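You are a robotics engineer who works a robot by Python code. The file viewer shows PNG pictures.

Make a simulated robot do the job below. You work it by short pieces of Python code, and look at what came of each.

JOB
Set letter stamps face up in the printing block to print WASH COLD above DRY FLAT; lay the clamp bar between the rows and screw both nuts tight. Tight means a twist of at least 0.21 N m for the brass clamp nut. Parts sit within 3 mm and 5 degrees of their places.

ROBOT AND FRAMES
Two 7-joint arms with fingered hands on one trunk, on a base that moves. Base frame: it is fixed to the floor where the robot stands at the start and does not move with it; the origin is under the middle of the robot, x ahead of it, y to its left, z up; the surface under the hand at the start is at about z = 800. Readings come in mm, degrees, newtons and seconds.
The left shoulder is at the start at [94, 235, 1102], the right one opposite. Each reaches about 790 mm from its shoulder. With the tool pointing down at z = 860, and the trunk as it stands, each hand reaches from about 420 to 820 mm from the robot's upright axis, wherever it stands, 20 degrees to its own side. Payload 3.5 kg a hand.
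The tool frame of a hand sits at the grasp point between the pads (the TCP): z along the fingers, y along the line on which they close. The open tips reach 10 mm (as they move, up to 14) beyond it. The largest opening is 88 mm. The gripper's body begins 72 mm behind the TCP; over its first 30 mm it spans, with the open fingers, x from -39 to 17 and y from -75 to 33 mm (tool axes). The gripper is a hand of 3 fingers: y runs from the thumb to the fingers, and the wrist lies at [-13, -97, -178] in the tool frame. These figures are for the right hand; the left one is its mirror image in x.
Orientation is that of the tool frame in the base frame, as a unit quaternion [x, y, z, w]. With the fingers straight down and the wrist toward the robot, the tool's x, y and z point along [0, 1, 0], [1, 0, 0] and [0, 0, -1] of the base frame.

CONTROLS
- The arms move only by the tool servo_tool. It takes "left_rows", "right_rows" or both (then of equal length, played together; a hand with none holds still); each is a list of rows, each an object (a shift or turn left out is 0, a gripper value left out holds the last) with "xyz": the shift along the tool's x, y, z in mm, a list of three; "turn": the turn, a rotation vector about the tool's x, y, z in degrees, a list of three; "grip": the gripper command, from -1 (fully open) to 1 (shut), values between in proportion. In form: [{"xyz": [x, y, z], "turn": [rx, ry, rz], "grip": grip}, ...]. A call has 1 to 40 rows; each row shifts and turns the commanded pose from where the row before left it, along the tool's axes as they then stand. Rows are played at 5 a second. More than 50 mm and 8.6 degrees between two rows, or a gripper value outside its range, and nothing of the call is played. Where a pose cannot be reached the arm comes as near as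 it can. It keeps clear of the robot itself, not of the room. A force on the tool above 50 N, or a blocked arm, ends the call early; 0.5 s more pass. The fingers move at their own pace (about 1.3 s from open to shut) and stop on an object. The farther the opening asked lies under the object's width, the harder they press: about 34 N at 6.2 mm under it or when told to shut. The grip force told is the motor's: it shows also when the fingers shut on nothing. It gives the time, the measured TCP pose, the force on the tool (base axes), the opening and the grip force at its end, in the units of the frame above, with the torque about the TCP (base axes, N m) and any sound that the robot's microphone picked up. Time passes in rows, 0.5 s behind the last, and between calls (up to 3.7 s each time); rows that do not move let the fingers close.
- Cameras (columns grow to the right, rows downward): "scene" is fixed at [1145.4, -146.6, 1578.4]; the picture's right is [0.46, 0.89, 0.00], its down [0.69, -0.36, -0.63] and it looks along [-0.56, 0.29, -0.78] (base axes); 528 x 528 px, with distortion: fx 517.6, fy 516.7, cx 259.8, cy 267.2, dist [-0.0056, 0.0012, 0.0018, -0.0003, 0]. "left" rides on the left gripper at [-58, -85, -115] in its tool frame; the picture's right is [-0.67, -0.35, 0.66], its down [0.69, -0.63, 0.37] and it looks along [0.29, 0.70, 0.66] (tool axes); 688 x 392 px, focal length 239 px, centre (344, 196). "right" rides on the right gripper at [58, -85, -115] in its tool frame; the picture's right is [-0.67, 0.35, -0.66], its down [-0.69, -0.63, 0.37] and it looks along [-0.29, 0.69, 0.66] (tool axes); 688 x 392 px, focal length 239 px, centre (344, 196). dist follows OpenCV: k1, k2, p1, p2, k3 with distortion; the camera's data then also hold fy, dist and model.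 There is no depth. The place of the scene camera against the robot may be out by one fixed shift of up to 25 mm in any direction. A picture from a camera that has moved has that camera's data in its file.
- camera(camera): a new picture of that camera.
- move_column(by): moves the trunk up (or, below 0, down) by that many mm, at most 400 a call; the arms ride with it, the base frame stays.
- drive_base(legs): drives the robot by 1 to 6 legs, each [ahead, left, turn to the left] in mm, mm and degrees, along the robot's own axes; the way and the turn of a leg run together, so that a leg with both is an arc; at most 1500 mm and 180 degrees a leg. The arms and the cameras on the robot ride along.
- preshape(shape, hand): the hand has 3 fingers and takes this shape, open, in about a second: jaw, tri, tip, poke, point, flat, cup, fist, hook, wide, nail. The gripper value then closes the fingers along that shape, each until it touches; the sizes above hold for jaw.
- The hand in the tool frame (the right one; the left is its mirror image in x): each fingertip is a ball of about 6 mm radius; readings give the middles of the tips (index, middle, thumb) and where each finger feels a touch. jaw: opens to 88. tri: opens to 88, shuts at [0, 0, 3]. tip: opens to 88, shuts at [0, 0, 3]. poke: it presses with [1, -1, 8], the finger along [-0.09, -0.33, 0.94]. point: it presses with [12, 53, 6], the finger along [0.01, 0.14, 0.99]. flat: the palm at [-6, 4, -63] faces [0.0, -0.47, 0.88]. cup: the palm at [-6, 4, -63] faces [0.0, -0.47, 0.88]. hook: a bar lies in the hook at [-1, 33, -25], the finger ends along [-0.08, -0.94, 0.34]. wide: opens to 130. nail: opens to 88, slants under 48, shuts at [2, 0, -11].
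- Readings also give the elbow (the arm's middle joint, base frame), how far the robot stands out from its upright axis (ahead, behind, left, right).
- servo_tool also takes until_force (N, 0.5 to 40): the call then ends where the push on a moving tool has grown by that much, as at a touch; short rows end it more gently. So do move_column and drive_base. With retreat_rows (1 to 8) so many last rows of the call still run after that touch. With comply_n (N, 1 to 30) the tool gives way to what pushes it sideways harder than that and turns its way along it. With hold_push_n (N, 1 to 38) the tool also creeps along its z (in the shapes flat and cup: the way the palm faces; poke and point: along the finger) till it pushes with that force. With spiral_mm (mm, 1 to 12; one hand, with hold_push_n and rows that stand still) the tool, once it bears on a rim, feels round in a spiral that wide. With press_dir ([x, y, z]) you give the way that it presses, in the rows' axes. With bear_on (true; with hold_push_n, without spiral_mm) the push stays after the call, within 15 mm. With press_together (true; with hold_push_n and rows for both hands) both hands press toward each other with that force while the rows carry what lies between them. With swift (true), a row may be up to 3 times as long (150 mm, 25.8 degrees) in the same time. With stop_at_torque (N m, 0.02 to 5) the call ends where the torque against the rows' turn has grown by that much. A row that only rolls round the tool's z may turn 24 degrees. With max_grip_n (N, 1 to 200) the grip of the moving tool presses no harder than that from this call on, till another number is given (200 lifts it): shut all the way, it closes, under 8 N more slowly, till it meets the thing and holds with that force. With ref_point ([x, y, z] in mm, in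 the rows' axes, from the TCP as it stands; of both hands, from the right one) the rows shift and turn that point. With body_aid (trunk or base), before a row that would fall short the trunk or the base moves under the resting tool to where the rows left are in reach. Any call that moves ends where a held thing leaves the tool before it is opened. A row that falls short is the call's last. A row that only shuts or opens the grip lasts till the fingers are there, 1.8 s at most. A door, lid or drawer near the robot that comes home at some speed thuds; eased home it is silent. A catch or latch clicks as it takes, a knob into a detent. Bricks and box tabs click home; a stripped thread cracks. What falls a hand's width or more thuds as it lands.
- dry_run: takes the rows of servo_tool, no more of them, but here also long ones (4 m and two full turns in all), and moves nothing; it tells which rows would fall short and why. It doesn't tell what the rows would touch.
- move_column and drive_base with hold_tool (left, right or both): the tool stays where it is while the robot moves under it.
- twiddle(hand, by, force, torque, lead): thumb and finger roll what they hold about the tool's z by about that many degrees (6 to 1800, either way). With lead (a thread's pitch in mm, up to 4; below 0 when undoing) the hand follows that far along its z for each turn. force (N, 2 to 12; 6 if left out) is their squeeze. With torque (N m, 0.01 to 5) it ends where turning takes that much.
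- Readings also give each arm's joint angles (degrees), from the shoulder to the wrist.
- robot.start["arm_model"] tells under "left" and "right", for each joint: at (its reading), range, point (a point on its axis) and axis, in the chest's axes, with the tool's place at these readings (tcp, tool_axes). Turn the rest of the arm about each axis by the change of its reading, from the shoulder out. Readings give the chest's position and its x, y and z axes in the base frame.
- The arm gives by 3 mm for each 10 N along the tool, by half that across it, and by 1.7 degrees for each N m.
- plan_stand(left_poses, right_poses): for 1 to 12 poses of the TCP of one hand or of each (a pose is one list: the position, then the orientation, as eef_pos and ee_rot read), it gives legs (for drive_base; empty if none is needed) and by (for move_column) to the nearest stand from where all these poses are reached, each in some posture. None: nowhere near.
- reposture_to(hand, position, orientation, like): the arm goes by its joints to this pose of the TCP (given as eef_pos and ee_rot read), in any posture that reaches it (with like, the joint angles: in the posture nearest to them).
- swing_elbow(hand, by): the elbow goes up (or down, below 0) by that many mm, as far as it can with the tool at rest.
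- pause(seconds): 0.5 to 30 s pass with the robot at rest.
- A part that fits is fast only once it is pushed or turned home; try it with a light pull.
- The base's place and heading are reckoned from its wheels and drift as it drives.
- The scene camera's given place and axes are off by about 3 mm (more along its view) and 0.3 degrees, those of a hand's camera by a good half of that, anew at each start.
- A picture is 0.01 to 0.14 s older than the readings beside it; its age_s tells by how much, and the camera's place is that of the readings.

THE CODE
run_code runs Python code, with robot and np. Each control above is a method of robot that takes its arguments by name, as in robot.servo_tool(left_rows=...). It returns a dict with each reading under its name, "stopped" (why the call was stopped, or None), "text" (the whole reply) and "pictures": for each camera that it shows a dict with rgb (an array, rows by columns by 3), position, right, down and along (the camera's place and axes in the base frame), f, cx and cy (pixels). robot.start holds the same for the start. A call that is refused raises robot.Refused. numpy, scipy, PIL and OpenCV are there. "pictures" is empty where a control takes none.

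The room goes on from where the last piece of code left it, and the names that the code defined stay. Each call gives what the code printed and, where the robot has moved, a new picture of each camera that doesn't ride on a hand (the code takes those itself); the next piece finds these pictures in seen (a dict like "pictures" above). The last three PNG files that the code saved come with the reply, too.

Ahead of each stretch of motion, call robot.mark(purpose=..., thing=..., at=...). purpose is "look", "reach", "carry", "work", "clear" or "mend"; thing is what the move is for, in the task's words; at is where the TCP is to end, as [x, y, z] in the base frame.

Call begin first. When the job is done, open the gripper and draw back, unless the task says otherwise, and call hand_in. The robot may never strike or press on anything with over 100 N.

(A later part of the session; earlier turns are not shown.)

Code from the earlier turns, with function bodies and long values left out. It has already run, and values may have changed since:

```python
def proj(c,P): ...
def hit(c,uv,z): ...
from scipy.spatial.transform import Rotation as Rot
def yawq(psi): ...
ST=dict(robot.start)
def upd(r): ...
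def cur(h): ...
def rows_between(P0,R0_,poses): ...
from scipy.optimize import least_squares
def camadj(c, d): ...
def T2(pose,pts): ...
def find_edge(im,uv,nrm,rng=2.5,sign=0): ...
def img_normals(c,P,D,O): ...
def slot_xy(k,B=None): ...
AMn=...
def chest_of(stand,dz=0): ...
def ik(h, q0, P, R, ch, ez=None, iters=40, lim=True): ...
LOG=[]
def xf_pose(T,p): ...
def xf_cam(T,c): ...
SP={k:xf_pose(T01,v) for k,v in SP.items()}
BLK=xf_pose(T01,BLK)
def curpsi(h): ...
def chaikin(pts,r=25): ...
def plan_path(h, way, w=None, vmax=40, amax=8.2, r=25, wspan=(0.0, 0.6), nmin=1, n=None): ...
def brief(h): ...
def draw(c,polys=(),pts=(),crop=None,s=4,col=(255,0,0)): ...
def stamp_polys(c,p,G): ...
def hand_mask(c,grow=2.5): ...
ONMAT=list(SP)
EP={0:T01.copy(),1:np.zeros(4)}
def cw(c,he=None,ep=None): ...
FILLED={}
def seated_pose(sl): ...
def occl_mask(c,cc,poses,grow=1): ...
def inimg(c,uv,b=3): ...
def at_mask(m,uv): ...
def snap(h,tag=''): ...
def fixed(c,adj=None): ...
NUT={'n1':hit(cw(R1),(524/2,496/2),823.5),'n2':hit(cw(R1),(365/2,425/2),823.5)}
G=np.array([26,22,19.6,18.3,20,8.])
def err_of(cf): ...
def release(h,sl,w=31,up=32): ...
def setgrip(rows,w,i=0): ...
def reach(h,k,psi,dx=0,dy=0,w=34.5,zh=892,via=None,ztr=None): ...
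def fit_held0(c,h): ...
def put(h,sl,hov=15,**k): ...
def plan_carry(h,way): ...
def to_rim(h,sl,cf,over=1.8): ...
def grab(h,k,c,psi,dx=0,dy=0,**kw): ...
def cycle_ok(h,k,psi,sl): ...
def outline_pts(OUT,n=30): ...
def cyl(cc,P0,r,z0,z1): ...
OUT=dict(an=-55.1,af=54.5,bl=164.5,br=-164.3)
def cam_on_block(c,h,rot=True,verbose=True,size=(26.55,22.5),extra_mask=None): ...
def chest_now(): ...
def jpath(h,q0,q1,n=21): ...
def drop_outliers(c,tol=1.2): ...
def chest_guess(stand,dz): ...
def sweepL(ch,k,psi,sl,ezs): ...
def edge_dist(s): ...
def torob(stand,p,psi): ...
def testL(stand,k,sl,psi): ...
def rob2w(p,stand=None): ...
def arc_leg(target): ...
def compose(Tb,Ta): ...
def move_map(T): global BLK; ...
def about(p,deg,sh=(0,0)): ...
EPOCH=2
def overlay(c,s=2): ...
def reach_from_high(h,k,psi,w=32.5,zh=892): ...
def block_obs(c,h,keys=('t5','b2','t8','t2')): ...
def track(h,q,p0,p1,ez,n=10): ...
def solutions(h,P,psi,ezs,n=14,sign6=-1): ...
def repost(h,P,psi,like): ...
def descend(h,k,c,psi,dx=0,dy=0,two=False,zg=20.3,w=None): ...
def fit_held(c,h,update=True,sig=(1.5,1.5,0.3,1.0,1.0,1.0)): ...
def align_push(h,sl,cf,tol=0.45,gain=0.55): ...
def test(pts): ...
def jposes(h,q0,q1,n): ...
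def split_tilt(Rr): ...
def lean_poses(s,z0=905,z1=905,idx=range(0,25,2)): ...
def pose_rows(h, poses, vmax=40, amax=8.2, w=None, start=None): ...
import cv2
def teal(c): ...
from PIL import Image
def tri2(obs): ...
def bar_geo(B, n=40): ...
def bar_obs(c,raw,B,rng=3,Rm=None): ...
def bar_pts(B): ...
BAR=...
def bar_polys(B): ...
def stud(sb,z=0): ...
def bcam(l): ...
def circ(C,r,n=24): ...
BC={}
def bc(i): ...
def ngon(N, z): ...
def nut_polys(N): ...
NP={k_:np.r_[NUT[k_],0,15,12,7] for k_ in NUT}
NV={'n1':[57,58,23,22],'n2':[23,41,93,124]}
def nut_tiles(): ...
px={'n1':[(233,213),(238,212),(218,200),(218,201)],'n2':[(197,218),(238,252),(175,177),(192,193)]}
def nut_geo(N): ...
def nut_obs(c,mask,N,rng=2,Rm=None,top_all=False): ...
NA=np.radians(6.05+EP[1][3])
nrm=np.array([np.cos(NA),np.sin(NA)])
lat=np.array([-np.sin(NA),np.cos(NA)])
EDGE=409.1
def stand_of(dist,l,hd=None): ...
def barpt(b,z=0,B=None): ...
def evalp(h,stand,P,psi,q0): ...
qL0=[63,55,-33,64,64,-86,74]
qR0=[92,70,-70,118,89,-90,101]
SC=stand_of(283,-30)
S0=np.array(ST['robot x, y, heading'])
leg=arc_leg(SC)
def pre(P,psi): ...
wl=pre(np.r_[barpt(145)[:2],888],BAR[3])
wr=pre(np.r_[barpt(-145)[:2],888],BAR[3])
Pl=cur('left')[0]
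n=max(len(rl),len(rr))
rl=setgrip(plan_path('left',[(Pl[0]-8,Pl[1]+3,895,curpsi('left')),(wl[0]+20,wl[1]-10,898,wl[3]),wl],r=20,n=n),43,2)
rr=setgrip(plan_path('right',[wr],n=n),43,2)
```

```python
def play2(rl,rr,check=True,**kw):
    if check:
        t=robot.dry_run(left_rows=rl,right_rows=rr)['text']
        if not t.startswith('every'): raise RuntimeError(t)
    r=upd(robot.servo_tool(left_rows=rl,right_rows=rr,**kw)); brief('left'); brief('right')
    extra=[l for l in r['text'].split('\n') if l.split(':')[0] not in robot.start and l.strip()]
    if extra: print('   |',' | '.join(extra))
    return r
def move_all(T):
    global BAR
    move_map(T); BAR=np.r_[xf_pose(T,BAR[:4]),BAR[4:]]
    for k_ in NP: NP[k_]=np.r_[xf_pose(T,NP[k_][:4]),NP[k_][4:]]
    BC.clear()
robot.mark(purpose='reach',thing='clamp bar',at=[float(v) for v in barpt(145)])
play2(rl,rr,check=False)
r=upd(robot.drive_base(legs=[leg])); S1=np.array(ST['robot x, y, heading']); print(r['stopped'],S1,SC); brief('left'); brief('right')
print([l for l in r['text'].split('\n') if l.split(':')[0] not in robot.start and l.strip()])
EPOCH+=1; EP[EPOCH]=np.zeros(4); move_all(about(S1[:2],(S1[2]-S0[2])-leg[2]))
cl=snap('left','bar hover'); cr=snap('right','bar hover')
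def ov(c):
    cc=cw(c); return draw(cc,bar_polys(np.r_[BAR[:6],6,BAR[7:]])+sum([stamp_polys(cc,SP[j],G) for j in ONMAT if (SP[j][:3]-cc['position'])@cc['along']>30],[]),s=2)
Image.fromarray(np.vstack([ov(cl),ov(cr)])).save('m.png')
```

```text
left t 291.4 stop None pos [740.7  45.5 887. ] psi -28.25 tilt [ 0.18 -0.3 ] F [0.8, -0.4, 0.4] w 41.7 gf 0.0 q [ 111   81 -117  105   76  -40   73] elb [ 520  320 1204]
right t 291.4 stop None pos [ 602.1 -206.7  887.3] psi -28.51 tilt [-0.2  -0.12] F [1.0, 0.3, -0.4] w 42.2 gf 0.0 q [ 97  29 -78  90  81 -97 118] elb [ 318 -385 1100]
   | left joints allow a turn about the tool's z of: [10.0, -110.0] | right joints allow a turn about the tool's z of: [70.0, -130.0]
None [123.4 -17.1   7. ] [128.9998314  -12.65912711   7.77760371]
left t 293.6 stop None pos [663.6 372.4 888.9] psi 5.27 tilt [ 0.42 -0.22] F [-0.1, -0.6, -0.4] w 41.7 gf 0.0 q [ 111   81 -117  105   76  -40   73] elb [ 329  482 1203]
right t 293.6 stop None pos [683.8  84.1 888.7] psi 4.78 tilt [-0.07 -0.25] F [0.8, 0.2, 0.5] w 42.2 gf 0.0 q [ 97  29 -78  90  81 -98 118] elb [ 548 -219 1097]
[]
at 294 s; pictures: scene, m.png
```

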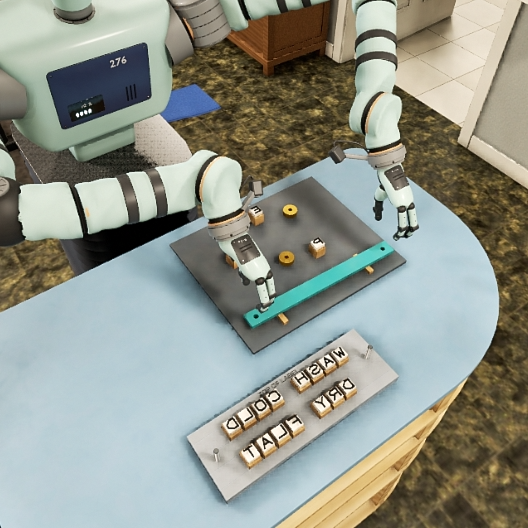

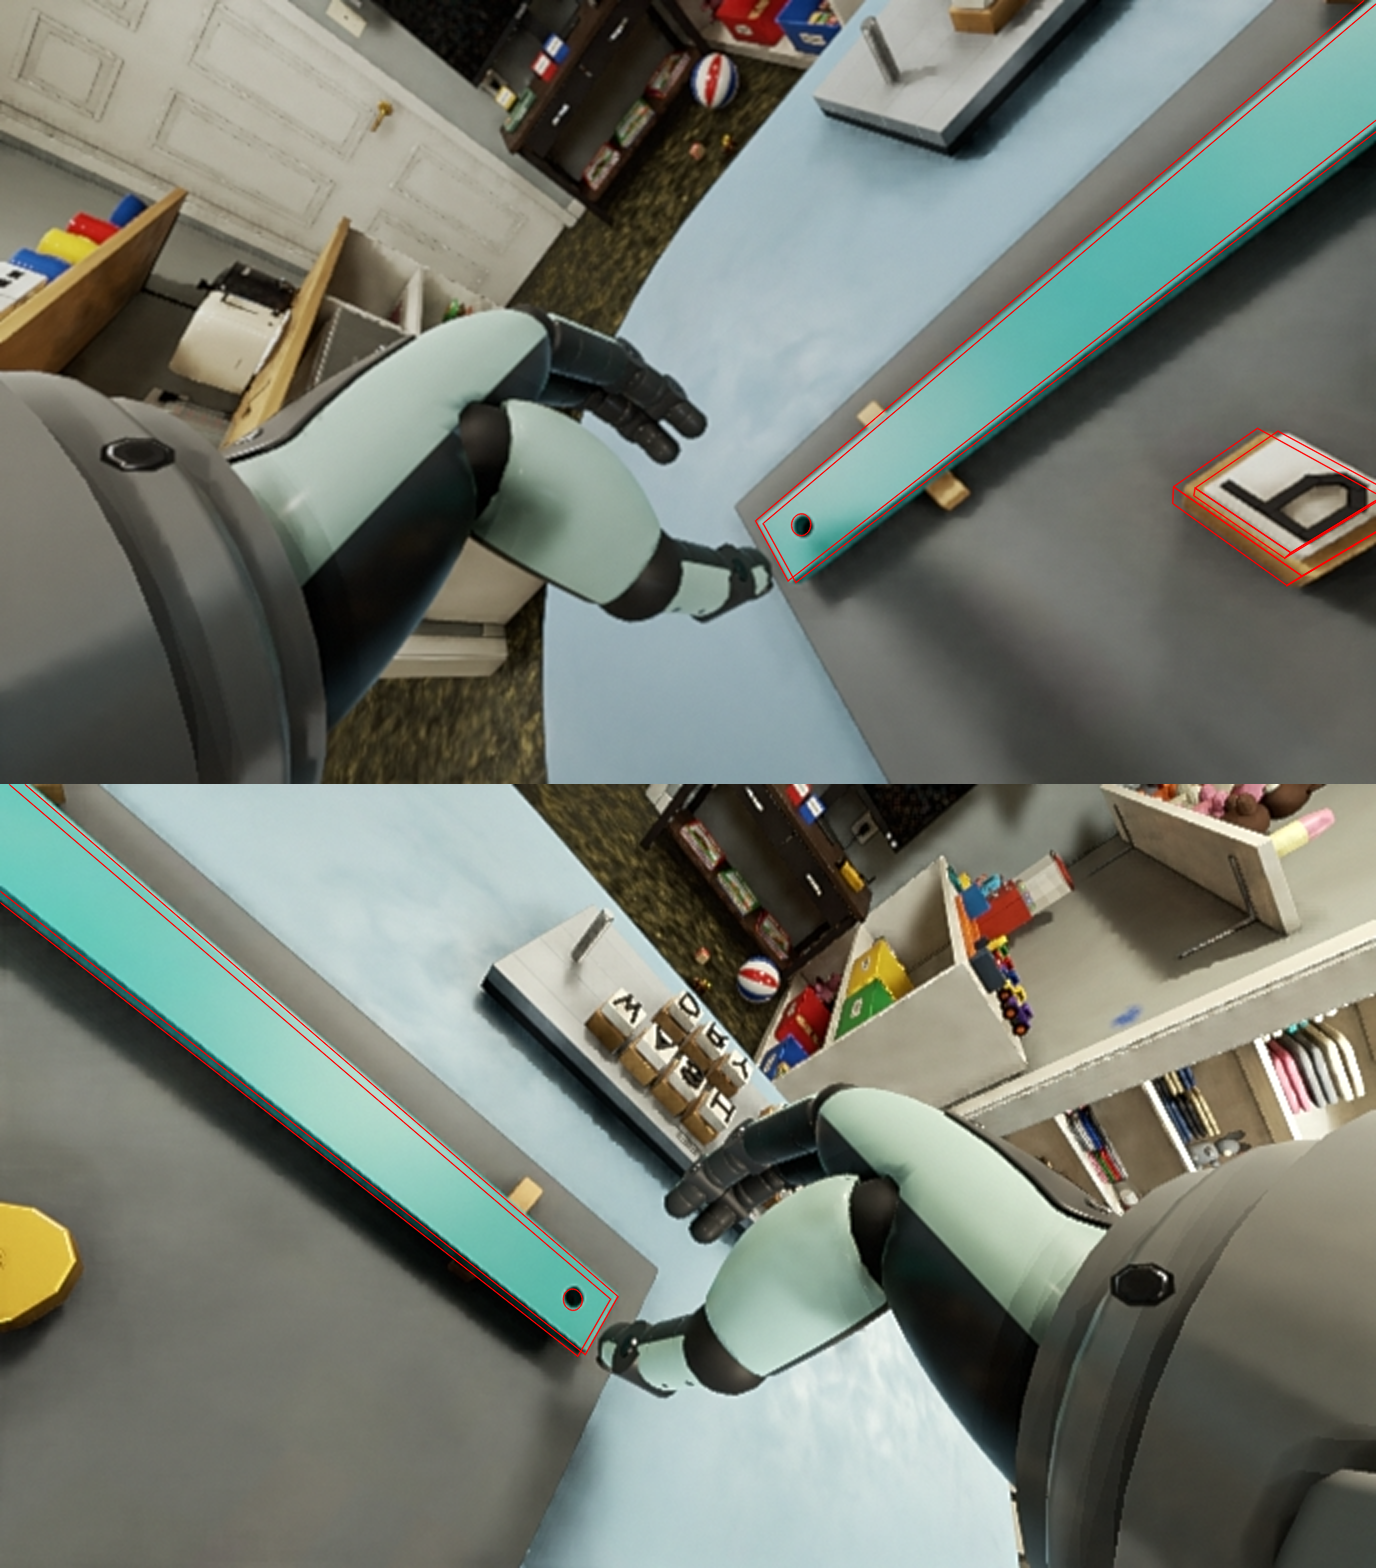

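```python
def bar_obs(c,mask,B,rng=2,pose=None,bmax=None):
    # pose: optional (origin, Rm) for a held bar
    P,D,N1,N2,Ph,Dh,Oh=bar_geo(B); o,Rm=pose or (B[:3],Rot.from_euler('z',B[3],degrees=True).as_matrix())
    Pa=np.r_[P,Ph]@Rm.T+o; v=(c['position']-Pa[:len(P)])@Rm
    f1=np.sum(N1*v,1)>0; f2=np.sum(N2*v,1)>0; use=np.r_[(f1!=f2)|(f1&f2),np.ones(len(Ph),bool)]
    if bmax is not None: use&=bmax(np.r_[P,Ph])
    front=(Pa-c['position'])@c['along']>25; uv,n=img_normals(c,Pa,np.r_[D,Dh]@Rm.T,np.r_[N1+N2,Oh]@Rm.T); uv[~front]=-100
    off,mg,ok=find_edge(c['rgb'].astype(np.float32),uv,n,rng); ok=ok&use&front&(mg>15)&inimg(c,uv)&~at_mask(mask,uv)
    return uv+off[:,None]*n,n,ok
BAR[6]=6
# thickness: look at the side face's two edges in close pictures
tiles=[]
for l,b,sa in [(LOG[134],120,1),(LOG[66],-90,-1),(LOG[83],-160,0),(cl,20,-1)]:
    cc=cw(fixed(l)) if 'adj' in l else cw(l); p=T2(BAR[:4],[sa*15,b,-3]); u=proj(cc,p).astype(int); x0=int(np.clip(u[0]-25,0,638)); y0=int(np.clip(u[1]-25,0,342))
    tiles.append(draw(cc,[pl[((pl-cc['position'])@cc['along'])>25] for pl in bar_polys(BAR)[:2]],crop=(x0,y0,x0+50,y0+50),s=8))
Image.fromarray(np.hstack(tiles)).save('m.png'); print(LOG[134]['tag'])
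```

```text
L1 open
at 294 s; pictures: m.png
```

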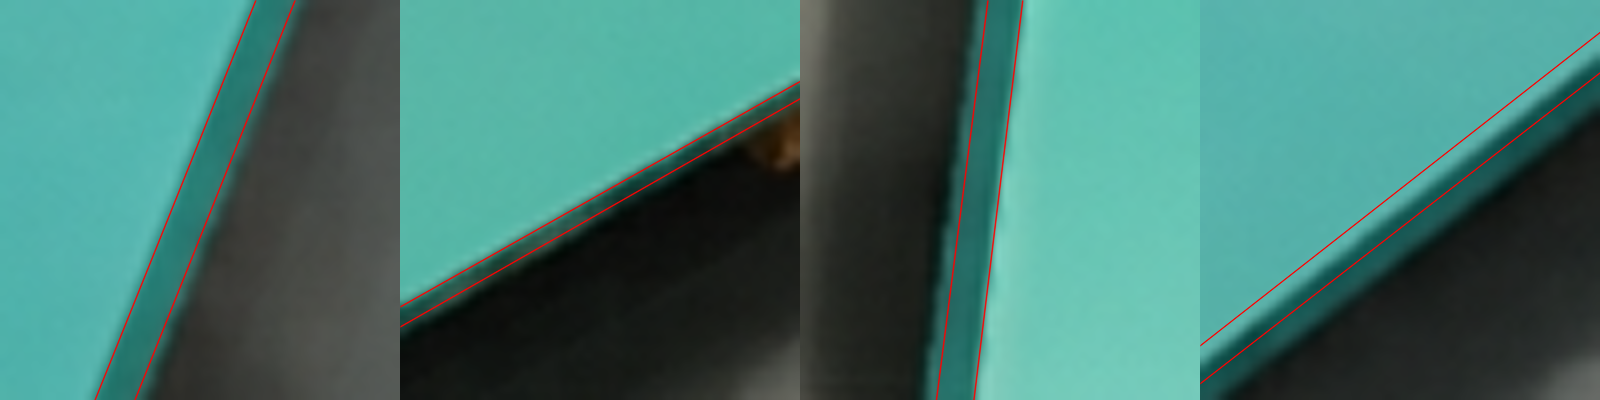

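```python
BAR[4:9]=[323.2,29.1,7.0,289.6,8.7]
def blk_edges(c,raw,extra=None,rng=2):
    m=hand_mask(raw)|occl_mask(raw,c,[seated_pose(s) for s in FILLED],2)
    if extra is not None: m=m|extra
    Po,Do,Oo,K=outline_pts(OUT,50); z=[0,0,0,BLK[3]]; Pw=T2(BLK,Po); front=(Pw-c['position'])@c['along']>30
    uv,n=img_normals(c,Pw,T2(z,Do),T2(z,Oo)); uv[~front]=-100
    off,mg,ok=find_edge(c['rgb'].astype(np.float32),uv,n,rng); ok=ok&(mg>20)&inimg(c,uv)&~at_mask(m,uv)&front
    return Pw,uv+off[:,None]*n,n,ok
def topsel(P): return P[:,2]>-0.1
def joint_fit(pics,rigid=True):
    x=np.zeros(3+6*len(pics)); ctr=np.array([750.,150.])
    def cams(x):
        T=about(ctr,x[2],x[:2]); return [xf_cam(T,camadj(cw(p),x[3+6*i:9+6*i])) for i,p in enumerate(pics)]
    for it in range(4):
        cs=cams(x); rg=4 if it==0 else 2 if it==1 else 1.5
        O1=[bar_obs(c,hand_mask(p),BAR,rg,bmax=topsel) for c,p in zip(cs,pics)]; O2=[blk_edges(c,p,rng=min(rg,2)) for c,p in zip(cs,pics)]; Pb=bar_pts(BAR)
        def f(x):
            o=[]
            for i,c in enumerate(cams(x)):
                o.append(0.5*np.sum((proj(c,Pb)-O1[i][0])*O1[i][1],1)[O1[i][2]]); o.append(0.5*np.sum((proj(c,O2[i][0])-O2[i][1])*O2[i][2],1)[O2[i][3]])
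                o.append(x[3+6*i:9+6*i]*np.array([.5,.5,.5,5,5,5]))
            o.append(x[:3]*(0.001 if rigid else 100)); return np.concatenate(o)
        s=least_squares(f,x,loss='soft_l1',f_scale=0.2); x=s.x
    print('rigid',np.round(x[:3],2),'adj',np.round(x[3:].reshape(-1,6),2),'n',[(o[2].sum(),p[3].sum()) for o,p in zip(O1,O2)],'rms %.2f'%np.std(s.fun))
    for i,p in enumerate(pics): p['adj']=x[3+6*i:9+6*i]
    return about(ctr,x[2],x[:2])
def inv2(T):
    t=Rot.from_euler('z',-T[3],degrees=True).apply([-T[0],-T[1],0]); return np.array([t[0],t[1],0,-T[3]])
T=joint_fit([cl,cr]); move_all(inv2(T)); T=joint_fit([cl,cr]); print(np.round(BLK,2),np.round(BAR,2))
for p in (cl,cr):
    t=fixed(p); print(p['hand'],'tcp',np.round(t['tcp'],2),'cmd-true',np.round(t['cmd']-t['tcp'],2),'hole in tool',np.round(t['R'].inv().apply(barpt(145 if p['hand']=='left' else -145)-t['tcp']),2))
Image.fromarray(np.hstack([draw(cw(fixed(cl)),bar_polys(BAR),crop=(350,190,510,310),s=5),draw(cw(fixed(cr)),bar_polys(BAR),crop=(180,190,340,310),s=5)])).save('m.png')
```

```text
rigid [-0.25 -0.19  0.02] adj [[ 0.84  0.28  1.18 -0.   -0.02  0.05]
 [-0.84 -0.28  0.03 -0.02 -0.01 -0.02]] n [(np.int64(75), np.int64(37)), (np.int64(78), np.int64(36))] rms 0.11
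rigid [ 0. -0.  0.] adj [[ 0.83  0.29  1.18 -0.   -0.02  0.05]
 [-0.83 -0.29  0.02 -0.02 -0.01 -0.02]] n [(np.int64(75), np.int64(37)), (np.int64(78), np.int64(35))] rms 0.11
[863.18  66.62 821.5    7.27] [677.13 229.59 825.18   4.95 323.2   29.1    7.   289.6    8.7 ]
left tcp [663.33 372.43 888.81] cmd-true [ 0.24  0.26 -1.1 ] hole in tool [ 1.69  1.05 63.63]
right tcp [684.87  85.62 888.93] cmd-true [ 0.57 -0.37 -0.85] hole in tool [-0.61  4.75 63.75]
at 294 s; pictures: m.png
```

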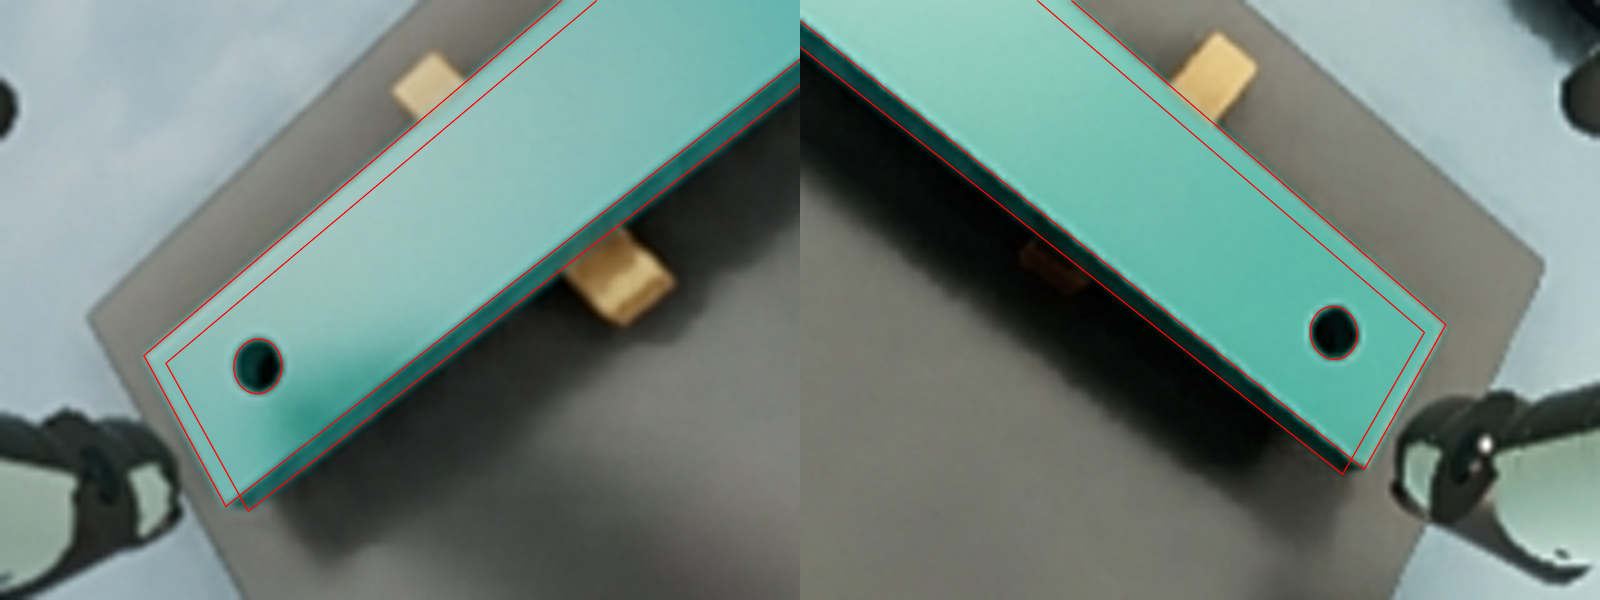

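```python
SB={'left':1,'right':-1}
def rows_true(h,cf,way,mix=0.65,**k):
    base=cf['tcp']*(1-mix)+cf['cmd']*mix; d=np.r_[cur(h)[0]-base,0]
    return plan_path(h,[np.array(a,float)+d for a in way],**k)
def both_true(cfs,ways,mix=0.65,n=None,**k):
    if n is None: n=max(len(rows_true(h,cfs[h],ways[h],mix,**k)) for h in cfs)
    return [rows_true(h,cfs[h],ways[h],mix,n=n,**k) for h in ('left','right')]
cfs={'left':fixed(cl),'right':fixed(cr)}
ways={h:[np.r_[barpt(145*SB[h])[:2],850,BAR[3]],np.r_[barpt(145*SB[h])[:2],825.0,BAR[3]]] for h in SB}
rl,rr=both_true(cfs,ways,vmax=22,r=10); print(len(rl))
play2(rl,rr)
cl=snap('left','bar open'); cr=snap('right','bar open'); T=joint_fit([cl,cr],rigid=False)
for p in (cl,cr):
    t=fixed(p); print(p['hand'],'tcp',np.round(t['tcp'],2),'cmd-true',np.round(t['cmd']-t['tcp'],2),'hole in tool',np.round(t['R'].inv().apply(barpt(145*SB[p['hand']])-t['tcp']),2), 'tips',np.round(ST[p['hand']+'_fingertips'],1).tolist())
Image.fromarray(np.hstack([draw(cw(fixed(cl)),bar_polys(BAR),crop=(300,170,460,320),s=5),draw(cw(fixed(cr)),bar_polys(BAR),crop=(228,170,388,320),s=5)])).save('m.png')
```

```text
5
left t 295.6 stop None pos [662.2 374.2 825.2] psi 4.62 tilt [-0.16 -0.01] F [0.5, -0.4, 0.0] w 41.7 gf 0.0 q [ 103   78 -115  103   65  -36   80] elb [ 348  483 1168]
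right t 295.6 stop None pos [688.5  86.4 824.6] psi 4.78 tilt [0.08 0.08] F [0.3, 0.3, 0.1] w 42.2 gf 0.0 q [ 91  26 -81  87  72 -93 117] elb [ 548 -221 1056]
   | left joints allow a turn about the tool's z of: [10.0, -120.0] | right joints allow a turn about the tool's z of: [70.0, -130.0]
rigid [-0.  0.  0.] adj [[-0.79  0.58  1.31 -0.01 -0.01  0.05]
 [-2.28  1.55 -0.02  0.    0.02  0.  ]] n [(np.int64(56), np.int64(5)), (np.int64(57), np.int64(31))] rms 0.18
left tcp [663.19 374.02 825.54] cmd-true [ 1.5   0.2  -0.91] hole in tool [-0.09  1.43  0.35] tips [[-4.8, 27.0, 3.4], [9.5, 28.8, 3.5], [1.3, -28.6, 2.9]]
right tcp [689.63  86.13 825.16] cmd-true [ 0.35 -0.95 -0.49] hole in tool [-1.   -0.08 -0.02] tips [[5.0, 27.0, 2.6], [-9.2, 27.2, 3.5], [0.3, -28.4, 2.1]]
at 296 s; pictures: scene, m.png
```

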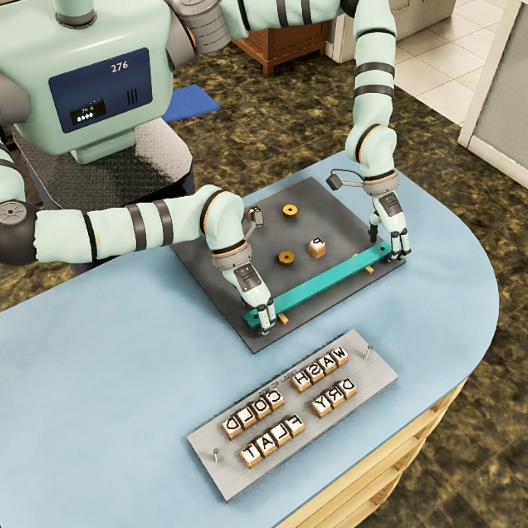

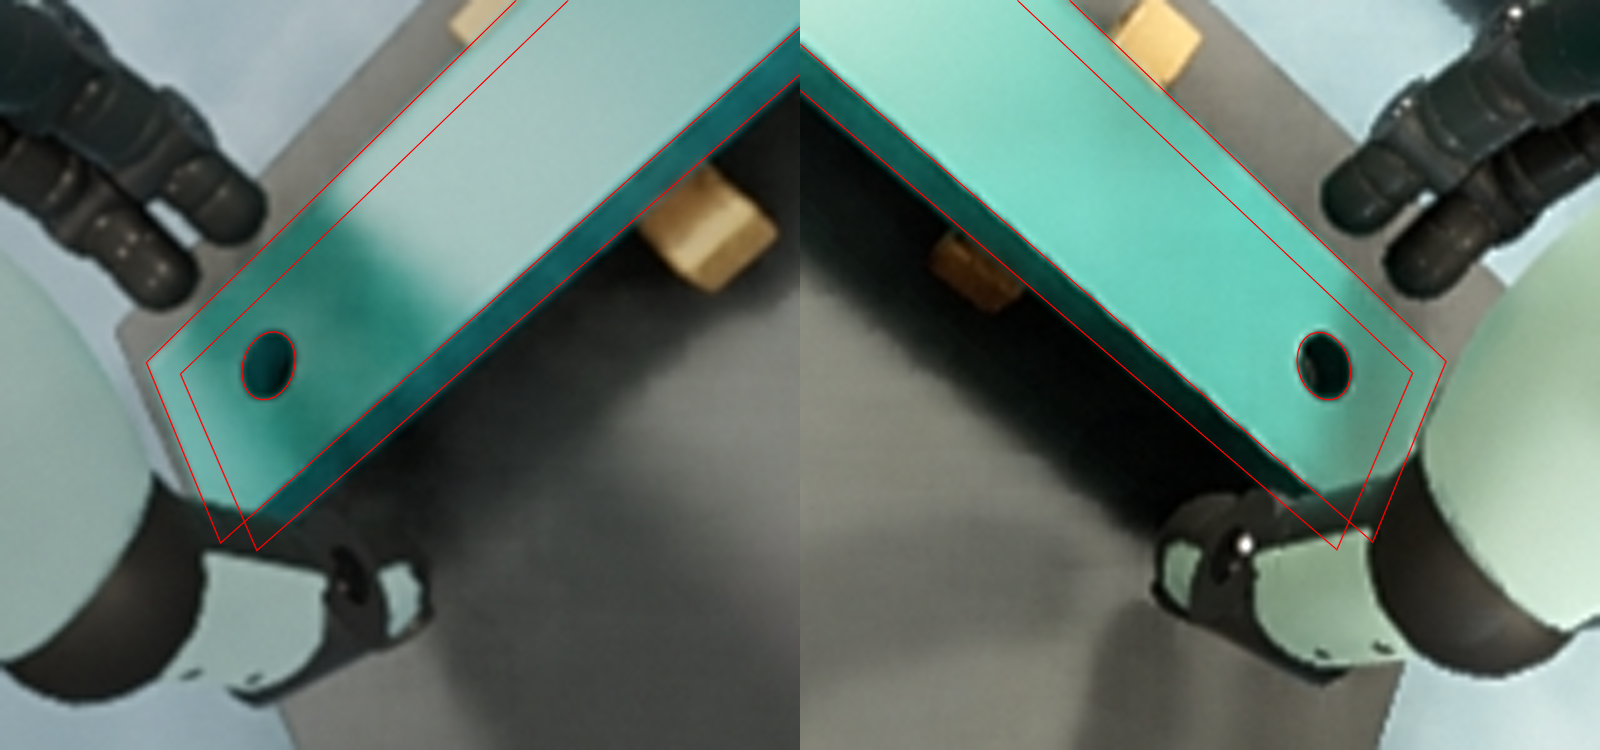

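```python
play2([{'grip':1}],[{'grip':1}],check=False,max_grip_n=20)
cl=snap('left','bar shut'); cr=snap('right','bar shut')
def fit_heldbar(c,x0=None,verbose=True,extra=None):
    # pose of the bar in the tool frame: origin at this hand's hole (top face)
    h=c['hand']; cc=cw(c); Rt=c['R'].as_matrix(); R0=np.array([[0,1,0],[1,0,0],[0,0,-1.]]); x=np.zeros(6) if x0 is None else x0.copy(); m=hand_mask(c)
    if extra is not None: m=m|extra
    g=bar_geo(BAR); Pl=np.r_[g[0],g[4]]; hole=np.array([0,SB[h]*BAR[7]/2,0])
    def pose(x):
        Rm=Rt@Rot.from_rotvec(np.radians(x[3:])).as_matrix()@R0; return c['tcp']+Rt@x[:3]-Rm@hole,Rm
    for it in range(4):
        tg,n,ok=bar_obs(cc,m,BAR,3 if it==0 else 1.5,pose=pose(x),bmax=lambda P:(P[:,2]>-0.1)&(P[:,1]*SB[h]>0))
        wt=np.r_[np.full(len(g[0]),0.6),np.ones(len(g[4]))]
        def f(x):
            o,Rm=pose(x); return np.r_[(np.sum((proj(cc,Pl@Rm.T+o)-tg)*n,1)*wt)[ok],x[2]*0.1,x[3]*0.1,x[4:]*0.1]
        s=least_squares(f,x,loss='soft_l1',f_scale=0.2); x=s.x
    if verbose: print(h,'hole in tool',np.round(x[:3],2),'rot',np.round(x[3:],2),'n',ok.sum(),ok[-32:].sum(),'rms %.2f'%np.std(s.fun))
    return x
def heldbar_polys(c,x):
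    h=c['hand']; Rt=c['R'].as_matrix(); R0=np.array([[0,1,0],[1,0,0],[0,0,-1.]]); Rm=Rt@Rot.from_rotvec(np.radians(x[3:])).as_matrix()@R0
    o=c['tcp']+Rt@x[:3]-Rm@np.array([0,SB[h]*BAR[7]/2,0]); return [p@Rm.T+o for p in bar_polys(np.r_[0,0,0,0,BAR[4:]])]
HB={h:fit_heldbar(c) for h,c in (('left',cl),('right',cr))}
Image.fromarray(np.hstack([draw(cw(cl),heldbar_polys(cl,HB['left']),crop=(300,170,460,320),s=5),draw(cw(cr),heldbar_polys(cr,HB['right']),crop=(228,170,388,320),s=5)])).save('m.png')
```

```text
left t 297.3 stop None pos [662.3 374.5 825.1] psi 4.62 tilt [-0.16 -0.01] F [-0.5, 0.5, 0.1] w 22.6 gf 19.8 q [ 102   78 -115  103   64  -36   80] elb [ 348  483 1168]
right t 297.3 stop None pos [690.8  85.3 823.8] psi 4.78 tilt [0.16 0.01] F [0.4, -0.9, 0.1] w 20.3 gf 20.1 q [ 91  26 -81  87  72 -92 117] elb [ 548 -221 1056]
   | left_mean force: [-0.04, 0.22, -0.11] | left_touch: [[-6.0, 14.8, 3.5], [9.4, 14.6, 2.6], [0.4, -14.7, 2.0]] | right_mean force: [0.15, -0.13, 0.28] | right_touch: [[5.0, 11.9, 3.0], [-8.7, 12.8, 2.6], [-0.3, -16.3, 2.6]] | left joints allow a turn about the tool's z of: [10.0, -120.0] | right joints allow a turn about the tool's z of: [70.0, -130.0]
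left hole in tool [-0.91  0.81 -0.21] rot [ 1.27 -0.63  0.22] n 49 16 rms 0.06
right hole in tool [-1.42 -0.84 -0.08] rot [ 0.56 -0.55  0.18] n 49 16 rms 0.09
at 297 s; pictures: scene, m.png
```

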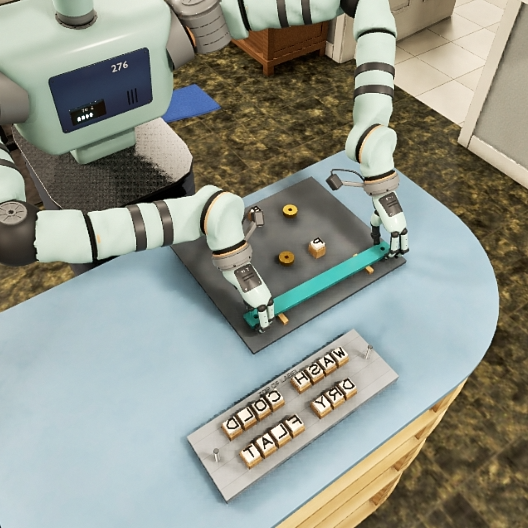

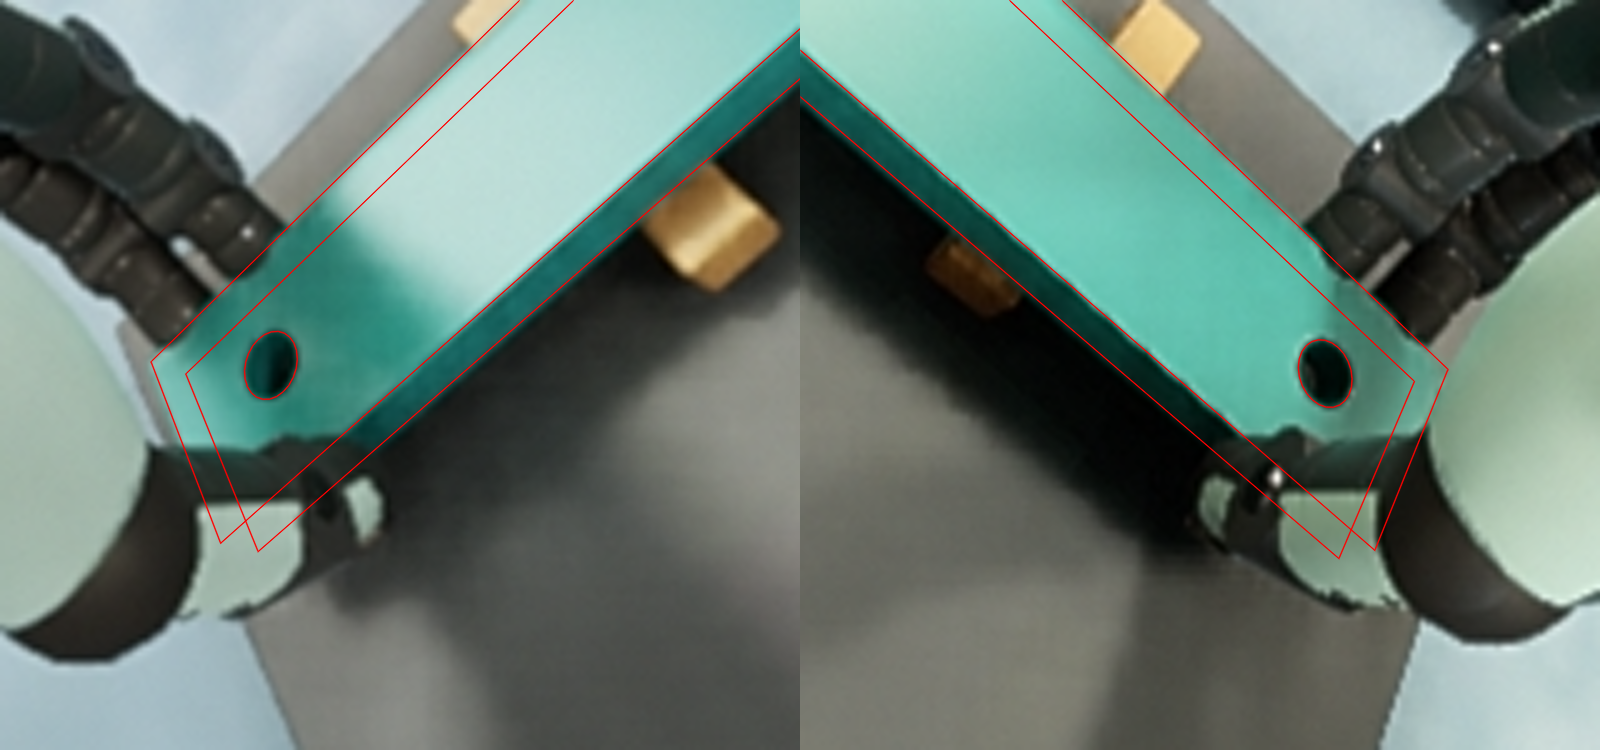

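```python
print(ST['left_fingertips'],ST['right_fingertips'])
def rigid_rows(B0,way,vmax=35,r=20,n=None):
    # B0, way: bar frames (x,y,z,yaw); both hands move as one body
    pts=chaikin([np.array(B0,float)]+[np.array(a,float) for a in way],r); d=np.diff(pts,axis=0); cost=np.linalg.norm(d[:,:3],axis=1)/vmax+np.abs(d[:,3])/8+1e-9; s=np.r_[0,np.cumsum(cost)]
    if n is None:
        n=1
        while np.minimum(np.minimum(np.arange(n)+1,n-np.arange(n))/3,1).sum()<s[-1]: n+=1
    v=np.minimum(np.minimum(np.arange(n)+1,n-np.arange(n))/3,1); ss=np.cumsum(v)/v.sum()*s[-1]; Q=np.stack([np.interp(ss,s,pts[:,i]) for i in range(4)],1); out=[]
    for h in ('left','right'):
        P,R=cur(h); poses=[]
        for q in Q:
            Rz=Rot.from_euler('z',q[3]-B0[3],degrees=True); poses.append((q[:3]+Rz.apply(P-B0[:3]),Rz*R,None))
        out.append(rows_between(P,R,poses))
    return out
ZS=BLK[2]+35.8
B0=BAR[:4].copy(); tgt=np.r_[BLK[:2],ZS+6+8,BLK[3]]
way=[np.r_[B0[:2],872,B0[3]],np.r_[B0[:2]*0.85+tgt[:2]*0.15,886,B0[3]*.85+tgt[3]*.15],np.r_[tgt[:2],886,tgt[3]],tgt]
rl,rr=rigid_rows(B0,way,r=14); print(len(rl))
robot.mark(purpose='carry',thing='clamp bar',at=[float(v) for v in stud(1,16)])
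play2(rl,rr)
cl=snap('left','bar over studs'); cr=snap('right','bar over studs')
Image.fromarray(np.vstack([cl['rgb'],cr['rgb']])).resize((1376,1568),Image.BICUBIC).save('m.png')
```

```text
[[-5.5, 18.8, 3.7], [8.7, 19.1, 3.3], [-0.3, -17.3, 2.6]] [[5.4, 16.4, 2.7], [-8.9, 16.7, 3.4], [0.0, -19.8, 2.5]]
11
left t 300.6 stop None pos [843.8 211.9 871.6] psi 7.22 tilt [0.07 0.25] F [-0.5, 1.8, -0.8] w 22.1 gf 19.9 q [ 106   35 -107   52  101  -49   62] elb [ 483  307 1134]
right t 300.6 stop None pos [884.  -75.9 869.3] psi 7.13 tilt [0.15 0.17] F [0.2, -1.1, -0.5] w 20.1 gf 19.8 q [ 89  36 -69  52  79 -66  60] elb [ 547 -268 1069]
   | left_touch: [[-6.4, 14.9, 3.1], [8.9, 15.3, 3.5], [0.6, -13.7, 1.9]] | right_touch: [[5.7, 12.7, 2.6], [-9.5, 12.4, 3.1], [-0.2, -14.9, 1.7]] | left joints allow a turn about the tool's z of: [40.0, -40.0] | right joints allow a turn about the tool's z of: [40.0, -40.0]
at 301 s; pictures: scene, m.png
```

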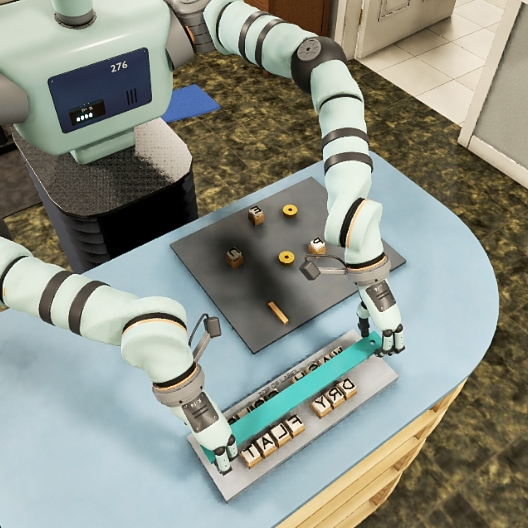

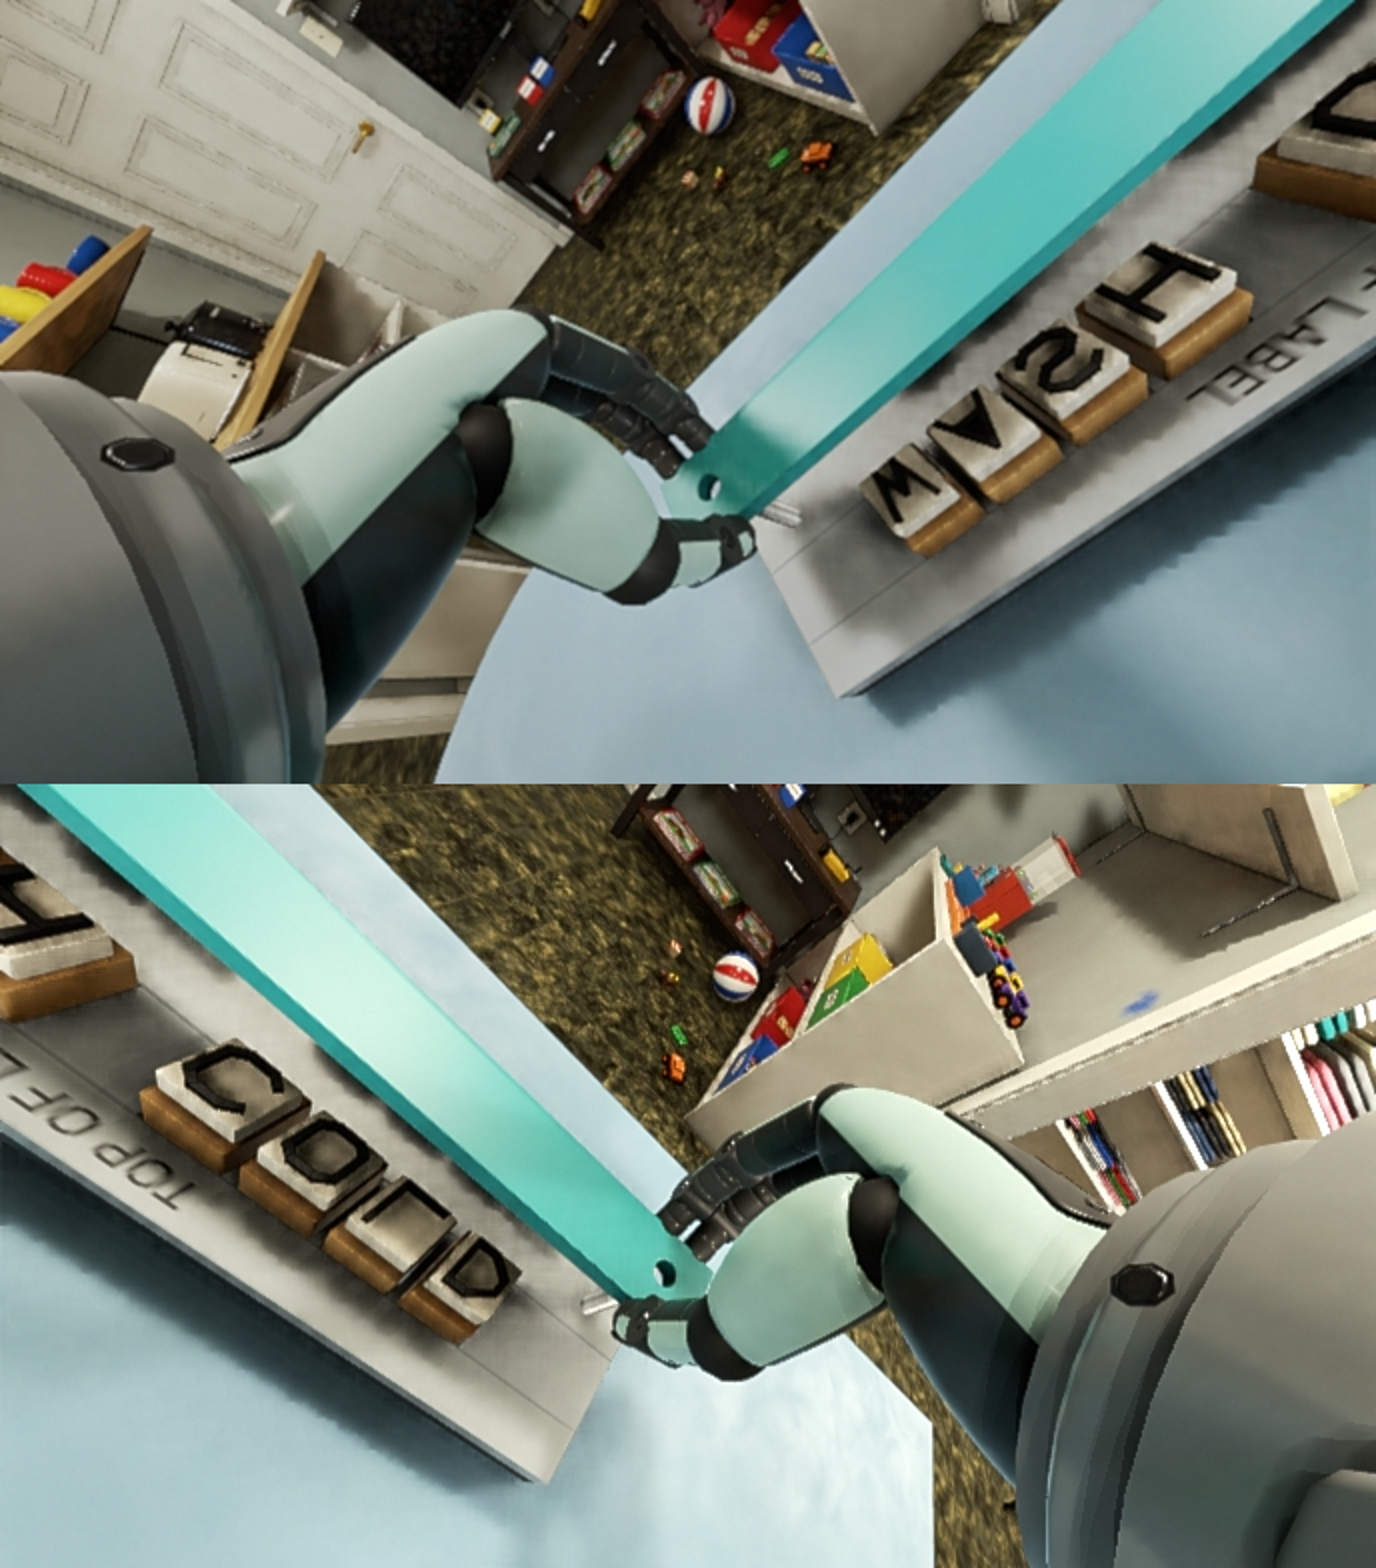

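```python
def poly_mask(c,cc,pts,dil=3):
    pts=pts[(pts-cc['position'])@cc['along']>15]; m=np.zeros(c['rgb'].shape[:2],np.uint8)
    cv2.fillConvexPoly(m,cv2.convexHull(np.clip(np.round(proj(cc,pts)),-5000,5000).astype(np.int32)),1)
    return cv2.dilate(m,np.ones((2*dil+1,2*dil+1),np.uint8))>0
def stud_edges(c,sb,m,z0=1,z1=33,rng=2,r=3.95):
    C=stud(sb); v=(c['position']-C)[:2]; d=np.linalg.norm(v); a0=np.arctan2(v[1],v[0]); da=np.arccos(r/d); zz=np.arange(z0,z1,1.5); P=[];D=[];O=[]
    for s_ in (-1,1):
        o=np.array([np.cos(a0+s_*da),np.sin(a0+s_*da),0]); P+= [C+o*r+[0,0,z] for z in zz]; D+=[[0,0,1.]]*len(zz); O+=[o]*len(zz)
    P,D,O=map(np.array,(P,D,O)); uv,n=img_normals(c,P,D,O); off,mg,ok=find_edge(c['rgb'].astype(np.float32),uv,n,rng)
    return P,uv+off[:,None]*n,n,ok&(mg>15)&inimg(c,uv)&~at_mask(m,uv)
def row_edges(c,m,rng=1.5):
    # near faces of the near row: the foot line at the block's top and the heads' near top edge
    P=[];D=[];O=[]
    for s_ in FILLED:
        if s_[0]!='t': continue
        b=(np.r_[slot_xy(s_),0]-[BLK[0],BLK[1],0])@[-np.sin(np.radians(BLK[3])),np.cos(np.radians(BLK[3])),0]
        for t in (-7,-3.5,0,3.5,7): P.append([-34,b+t,18]); D.append([0,1,0]); O.append([-1,0,-1])
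    z=[0,0,0,BLK[3]]; P=T2(BLK,np.array(P,float)); uv,n=img_normals(c,P,T2(z,np.array(D,float)),T2(z,np.array(O,float))); front=(P-c['position'])@c['along']>25; uv[~front]=-100
    off,mg,ok=find_edge(c['rgb'].astype(np.float32),uv,n,rng); return P,uv+off[:,None]*n,n,ok&front&(mg>15)&inimg(c,uv)&~at_mask(m,uv)
def cam_fit(c,extra,ztop=33,zmin=1,verbose=True,rows=0.0):
    h=c['hand']; cc=cw(c); x=np.zeros(6); m=hand_mask(c)|extra
    for it in range(3):
        c2=camadj(cc,x); rg=3 if it==0 else 1.5
        E=[(blk_edges(c2,c,extra,rg),0.6),(stud_edges(c2,SB[h],m,zmin,ztop,rg),0.7)]+([(row_edges(c2,m),rows)] if rows else [])
        def f(x):
            c3=camadj(cc,x); return np.concatenate([w*np.sum((proj(c3,e[0])-e[1])*e[2],1)[e[3]] for e,w in E]+[x*np.array([.2,.2,.2,5,5,5])])
        s=least_squares(f,x,loss='soft_l1',f_scale=0.15); x=s.x
    J=s.jac; sd=np.sqrt(np.diag(np.linalg.inv(J.T@J)))*0.15
    if verbose: print(h,'adj',np.round(x,2),'sd',np.round(sd[:3],2),'n',[int(e[3].sum()) for e,w in E],'rms %.2f'%np.std(s.fun[:-6]))
    c['adj']=x; c['E']=E; return x
def look_bar(tag,pics=None,rows=0.0):
    out={}; tiles=[]
    for h in ('left','right'):
        c=pics[h] if pics else snap(h,tag); HB[h]=fit_heldbar(c,HB[h]); cc=cw(c); bp=heldbar_polys(c,HB[h])
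        cam_fit(c,poly_mask(c,cc,np.concatenate(bp[:2])),rows=rows); t=fixed(c); t['E']=c['E']; hole=t['tcp']+t['R'].apply(HB[h][:3]); t['hole']=hole
        e=Rot.from_euler('z',-BLK[3],degrees=True).apply(hole-stud(SB[h])); t['err']=e; out[h]=t
        print('   hole - stud (a,b)',np.round(e[:2],2),'underside over stud top %.1f'%(e[2]-6-35.8),'cmd-true',np.round(t['cmd']-t['tcp'],2))
        cc=cw(t); pts=[hit(cc,u,0) for E_,w in c['E'] for u in E_[1][E_[3]]]
        crop=(310,190,450,310) if h=='left' else (238,190,378,310)
        tiles.append(draw(cc,heldbar_polys(t,HB[h])+[circ(stud(SB[h],0),4),circ(stud(SB[h],35.8),4)],pts=pts,crop=crop,s=6))
    print('   hole spacing %.2f'%np.linalg.norm(out['left']['hole']-out['right']['hole']))
    Image.fromarray(np.hstack(tiles)).save('m.png'); return out
cfs=look_bar('',{'left':cl,'right':cr},rows=0.3); cfs=look_bar('',{'left':cl,'right':cr})
```

```text
left hole in tool [-0.39  1.03  0.51] rot [0.98 0.01 0.17] n 46 15 rms 0.19
left adj [ 0.68  1.73 -0.44  0.   -0.01  0.03] sd [0.11 0.16 0.31] n [34, 15, 8] rms 0.16
   hole - stud (a,b) [1.47 1.32] underside over stud top 7.3 cmd-true [ 0.32 -0.82  0.16]
right hole in tool [-1.64 -0.53  0.8 ] rot [ 0.15 -1.24  1.06] n 45 14 rms 0.12
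right adj [-0.19 -0.41 -3.16  0.01  0.01  0.  ] sd [0.12 0.15 0.36] n [34, 7, 11] rms 0.19
   hole - stud (a,b) [ 1.26 -1.03] underside over stud top 2.3 cmd-true [-0.88 -0.34  3.75]
   hole spacing 292.39
left hole in tool [-0.35  1.1   0.6 ] rot [ 0.94 -0.02  0.19] n 46 15 rms 0.19
left adj [ 0.64  1.54  0.04 -0.   -0.01  0.05] sd [0.1  0.18 0.33] n [35, 15] rms 0.14
   hole - stud (a,b) [1.43 1.2 ] underside over stud top 7.7 cmd-true [ 0.4  -0.65 -0.31]
right hole in tool [-1.69 -0.45  0.9 ] rot [ 0.05 -1.29  1.07] n 46 14 rms 0.15
right adj [-0.12 -0.53 -3.59 -0.    0.    0.01] sd [0.12 0.15 0.38] n [35, 7] rms 0.18
   hole - stud (a,b) [ 1.41 -1.22] underside over stud top 1.8 cmd-true [-0.97 -0.21  4.16]
   hole spacing 292.47
at 301 s; pictures: m.png
```

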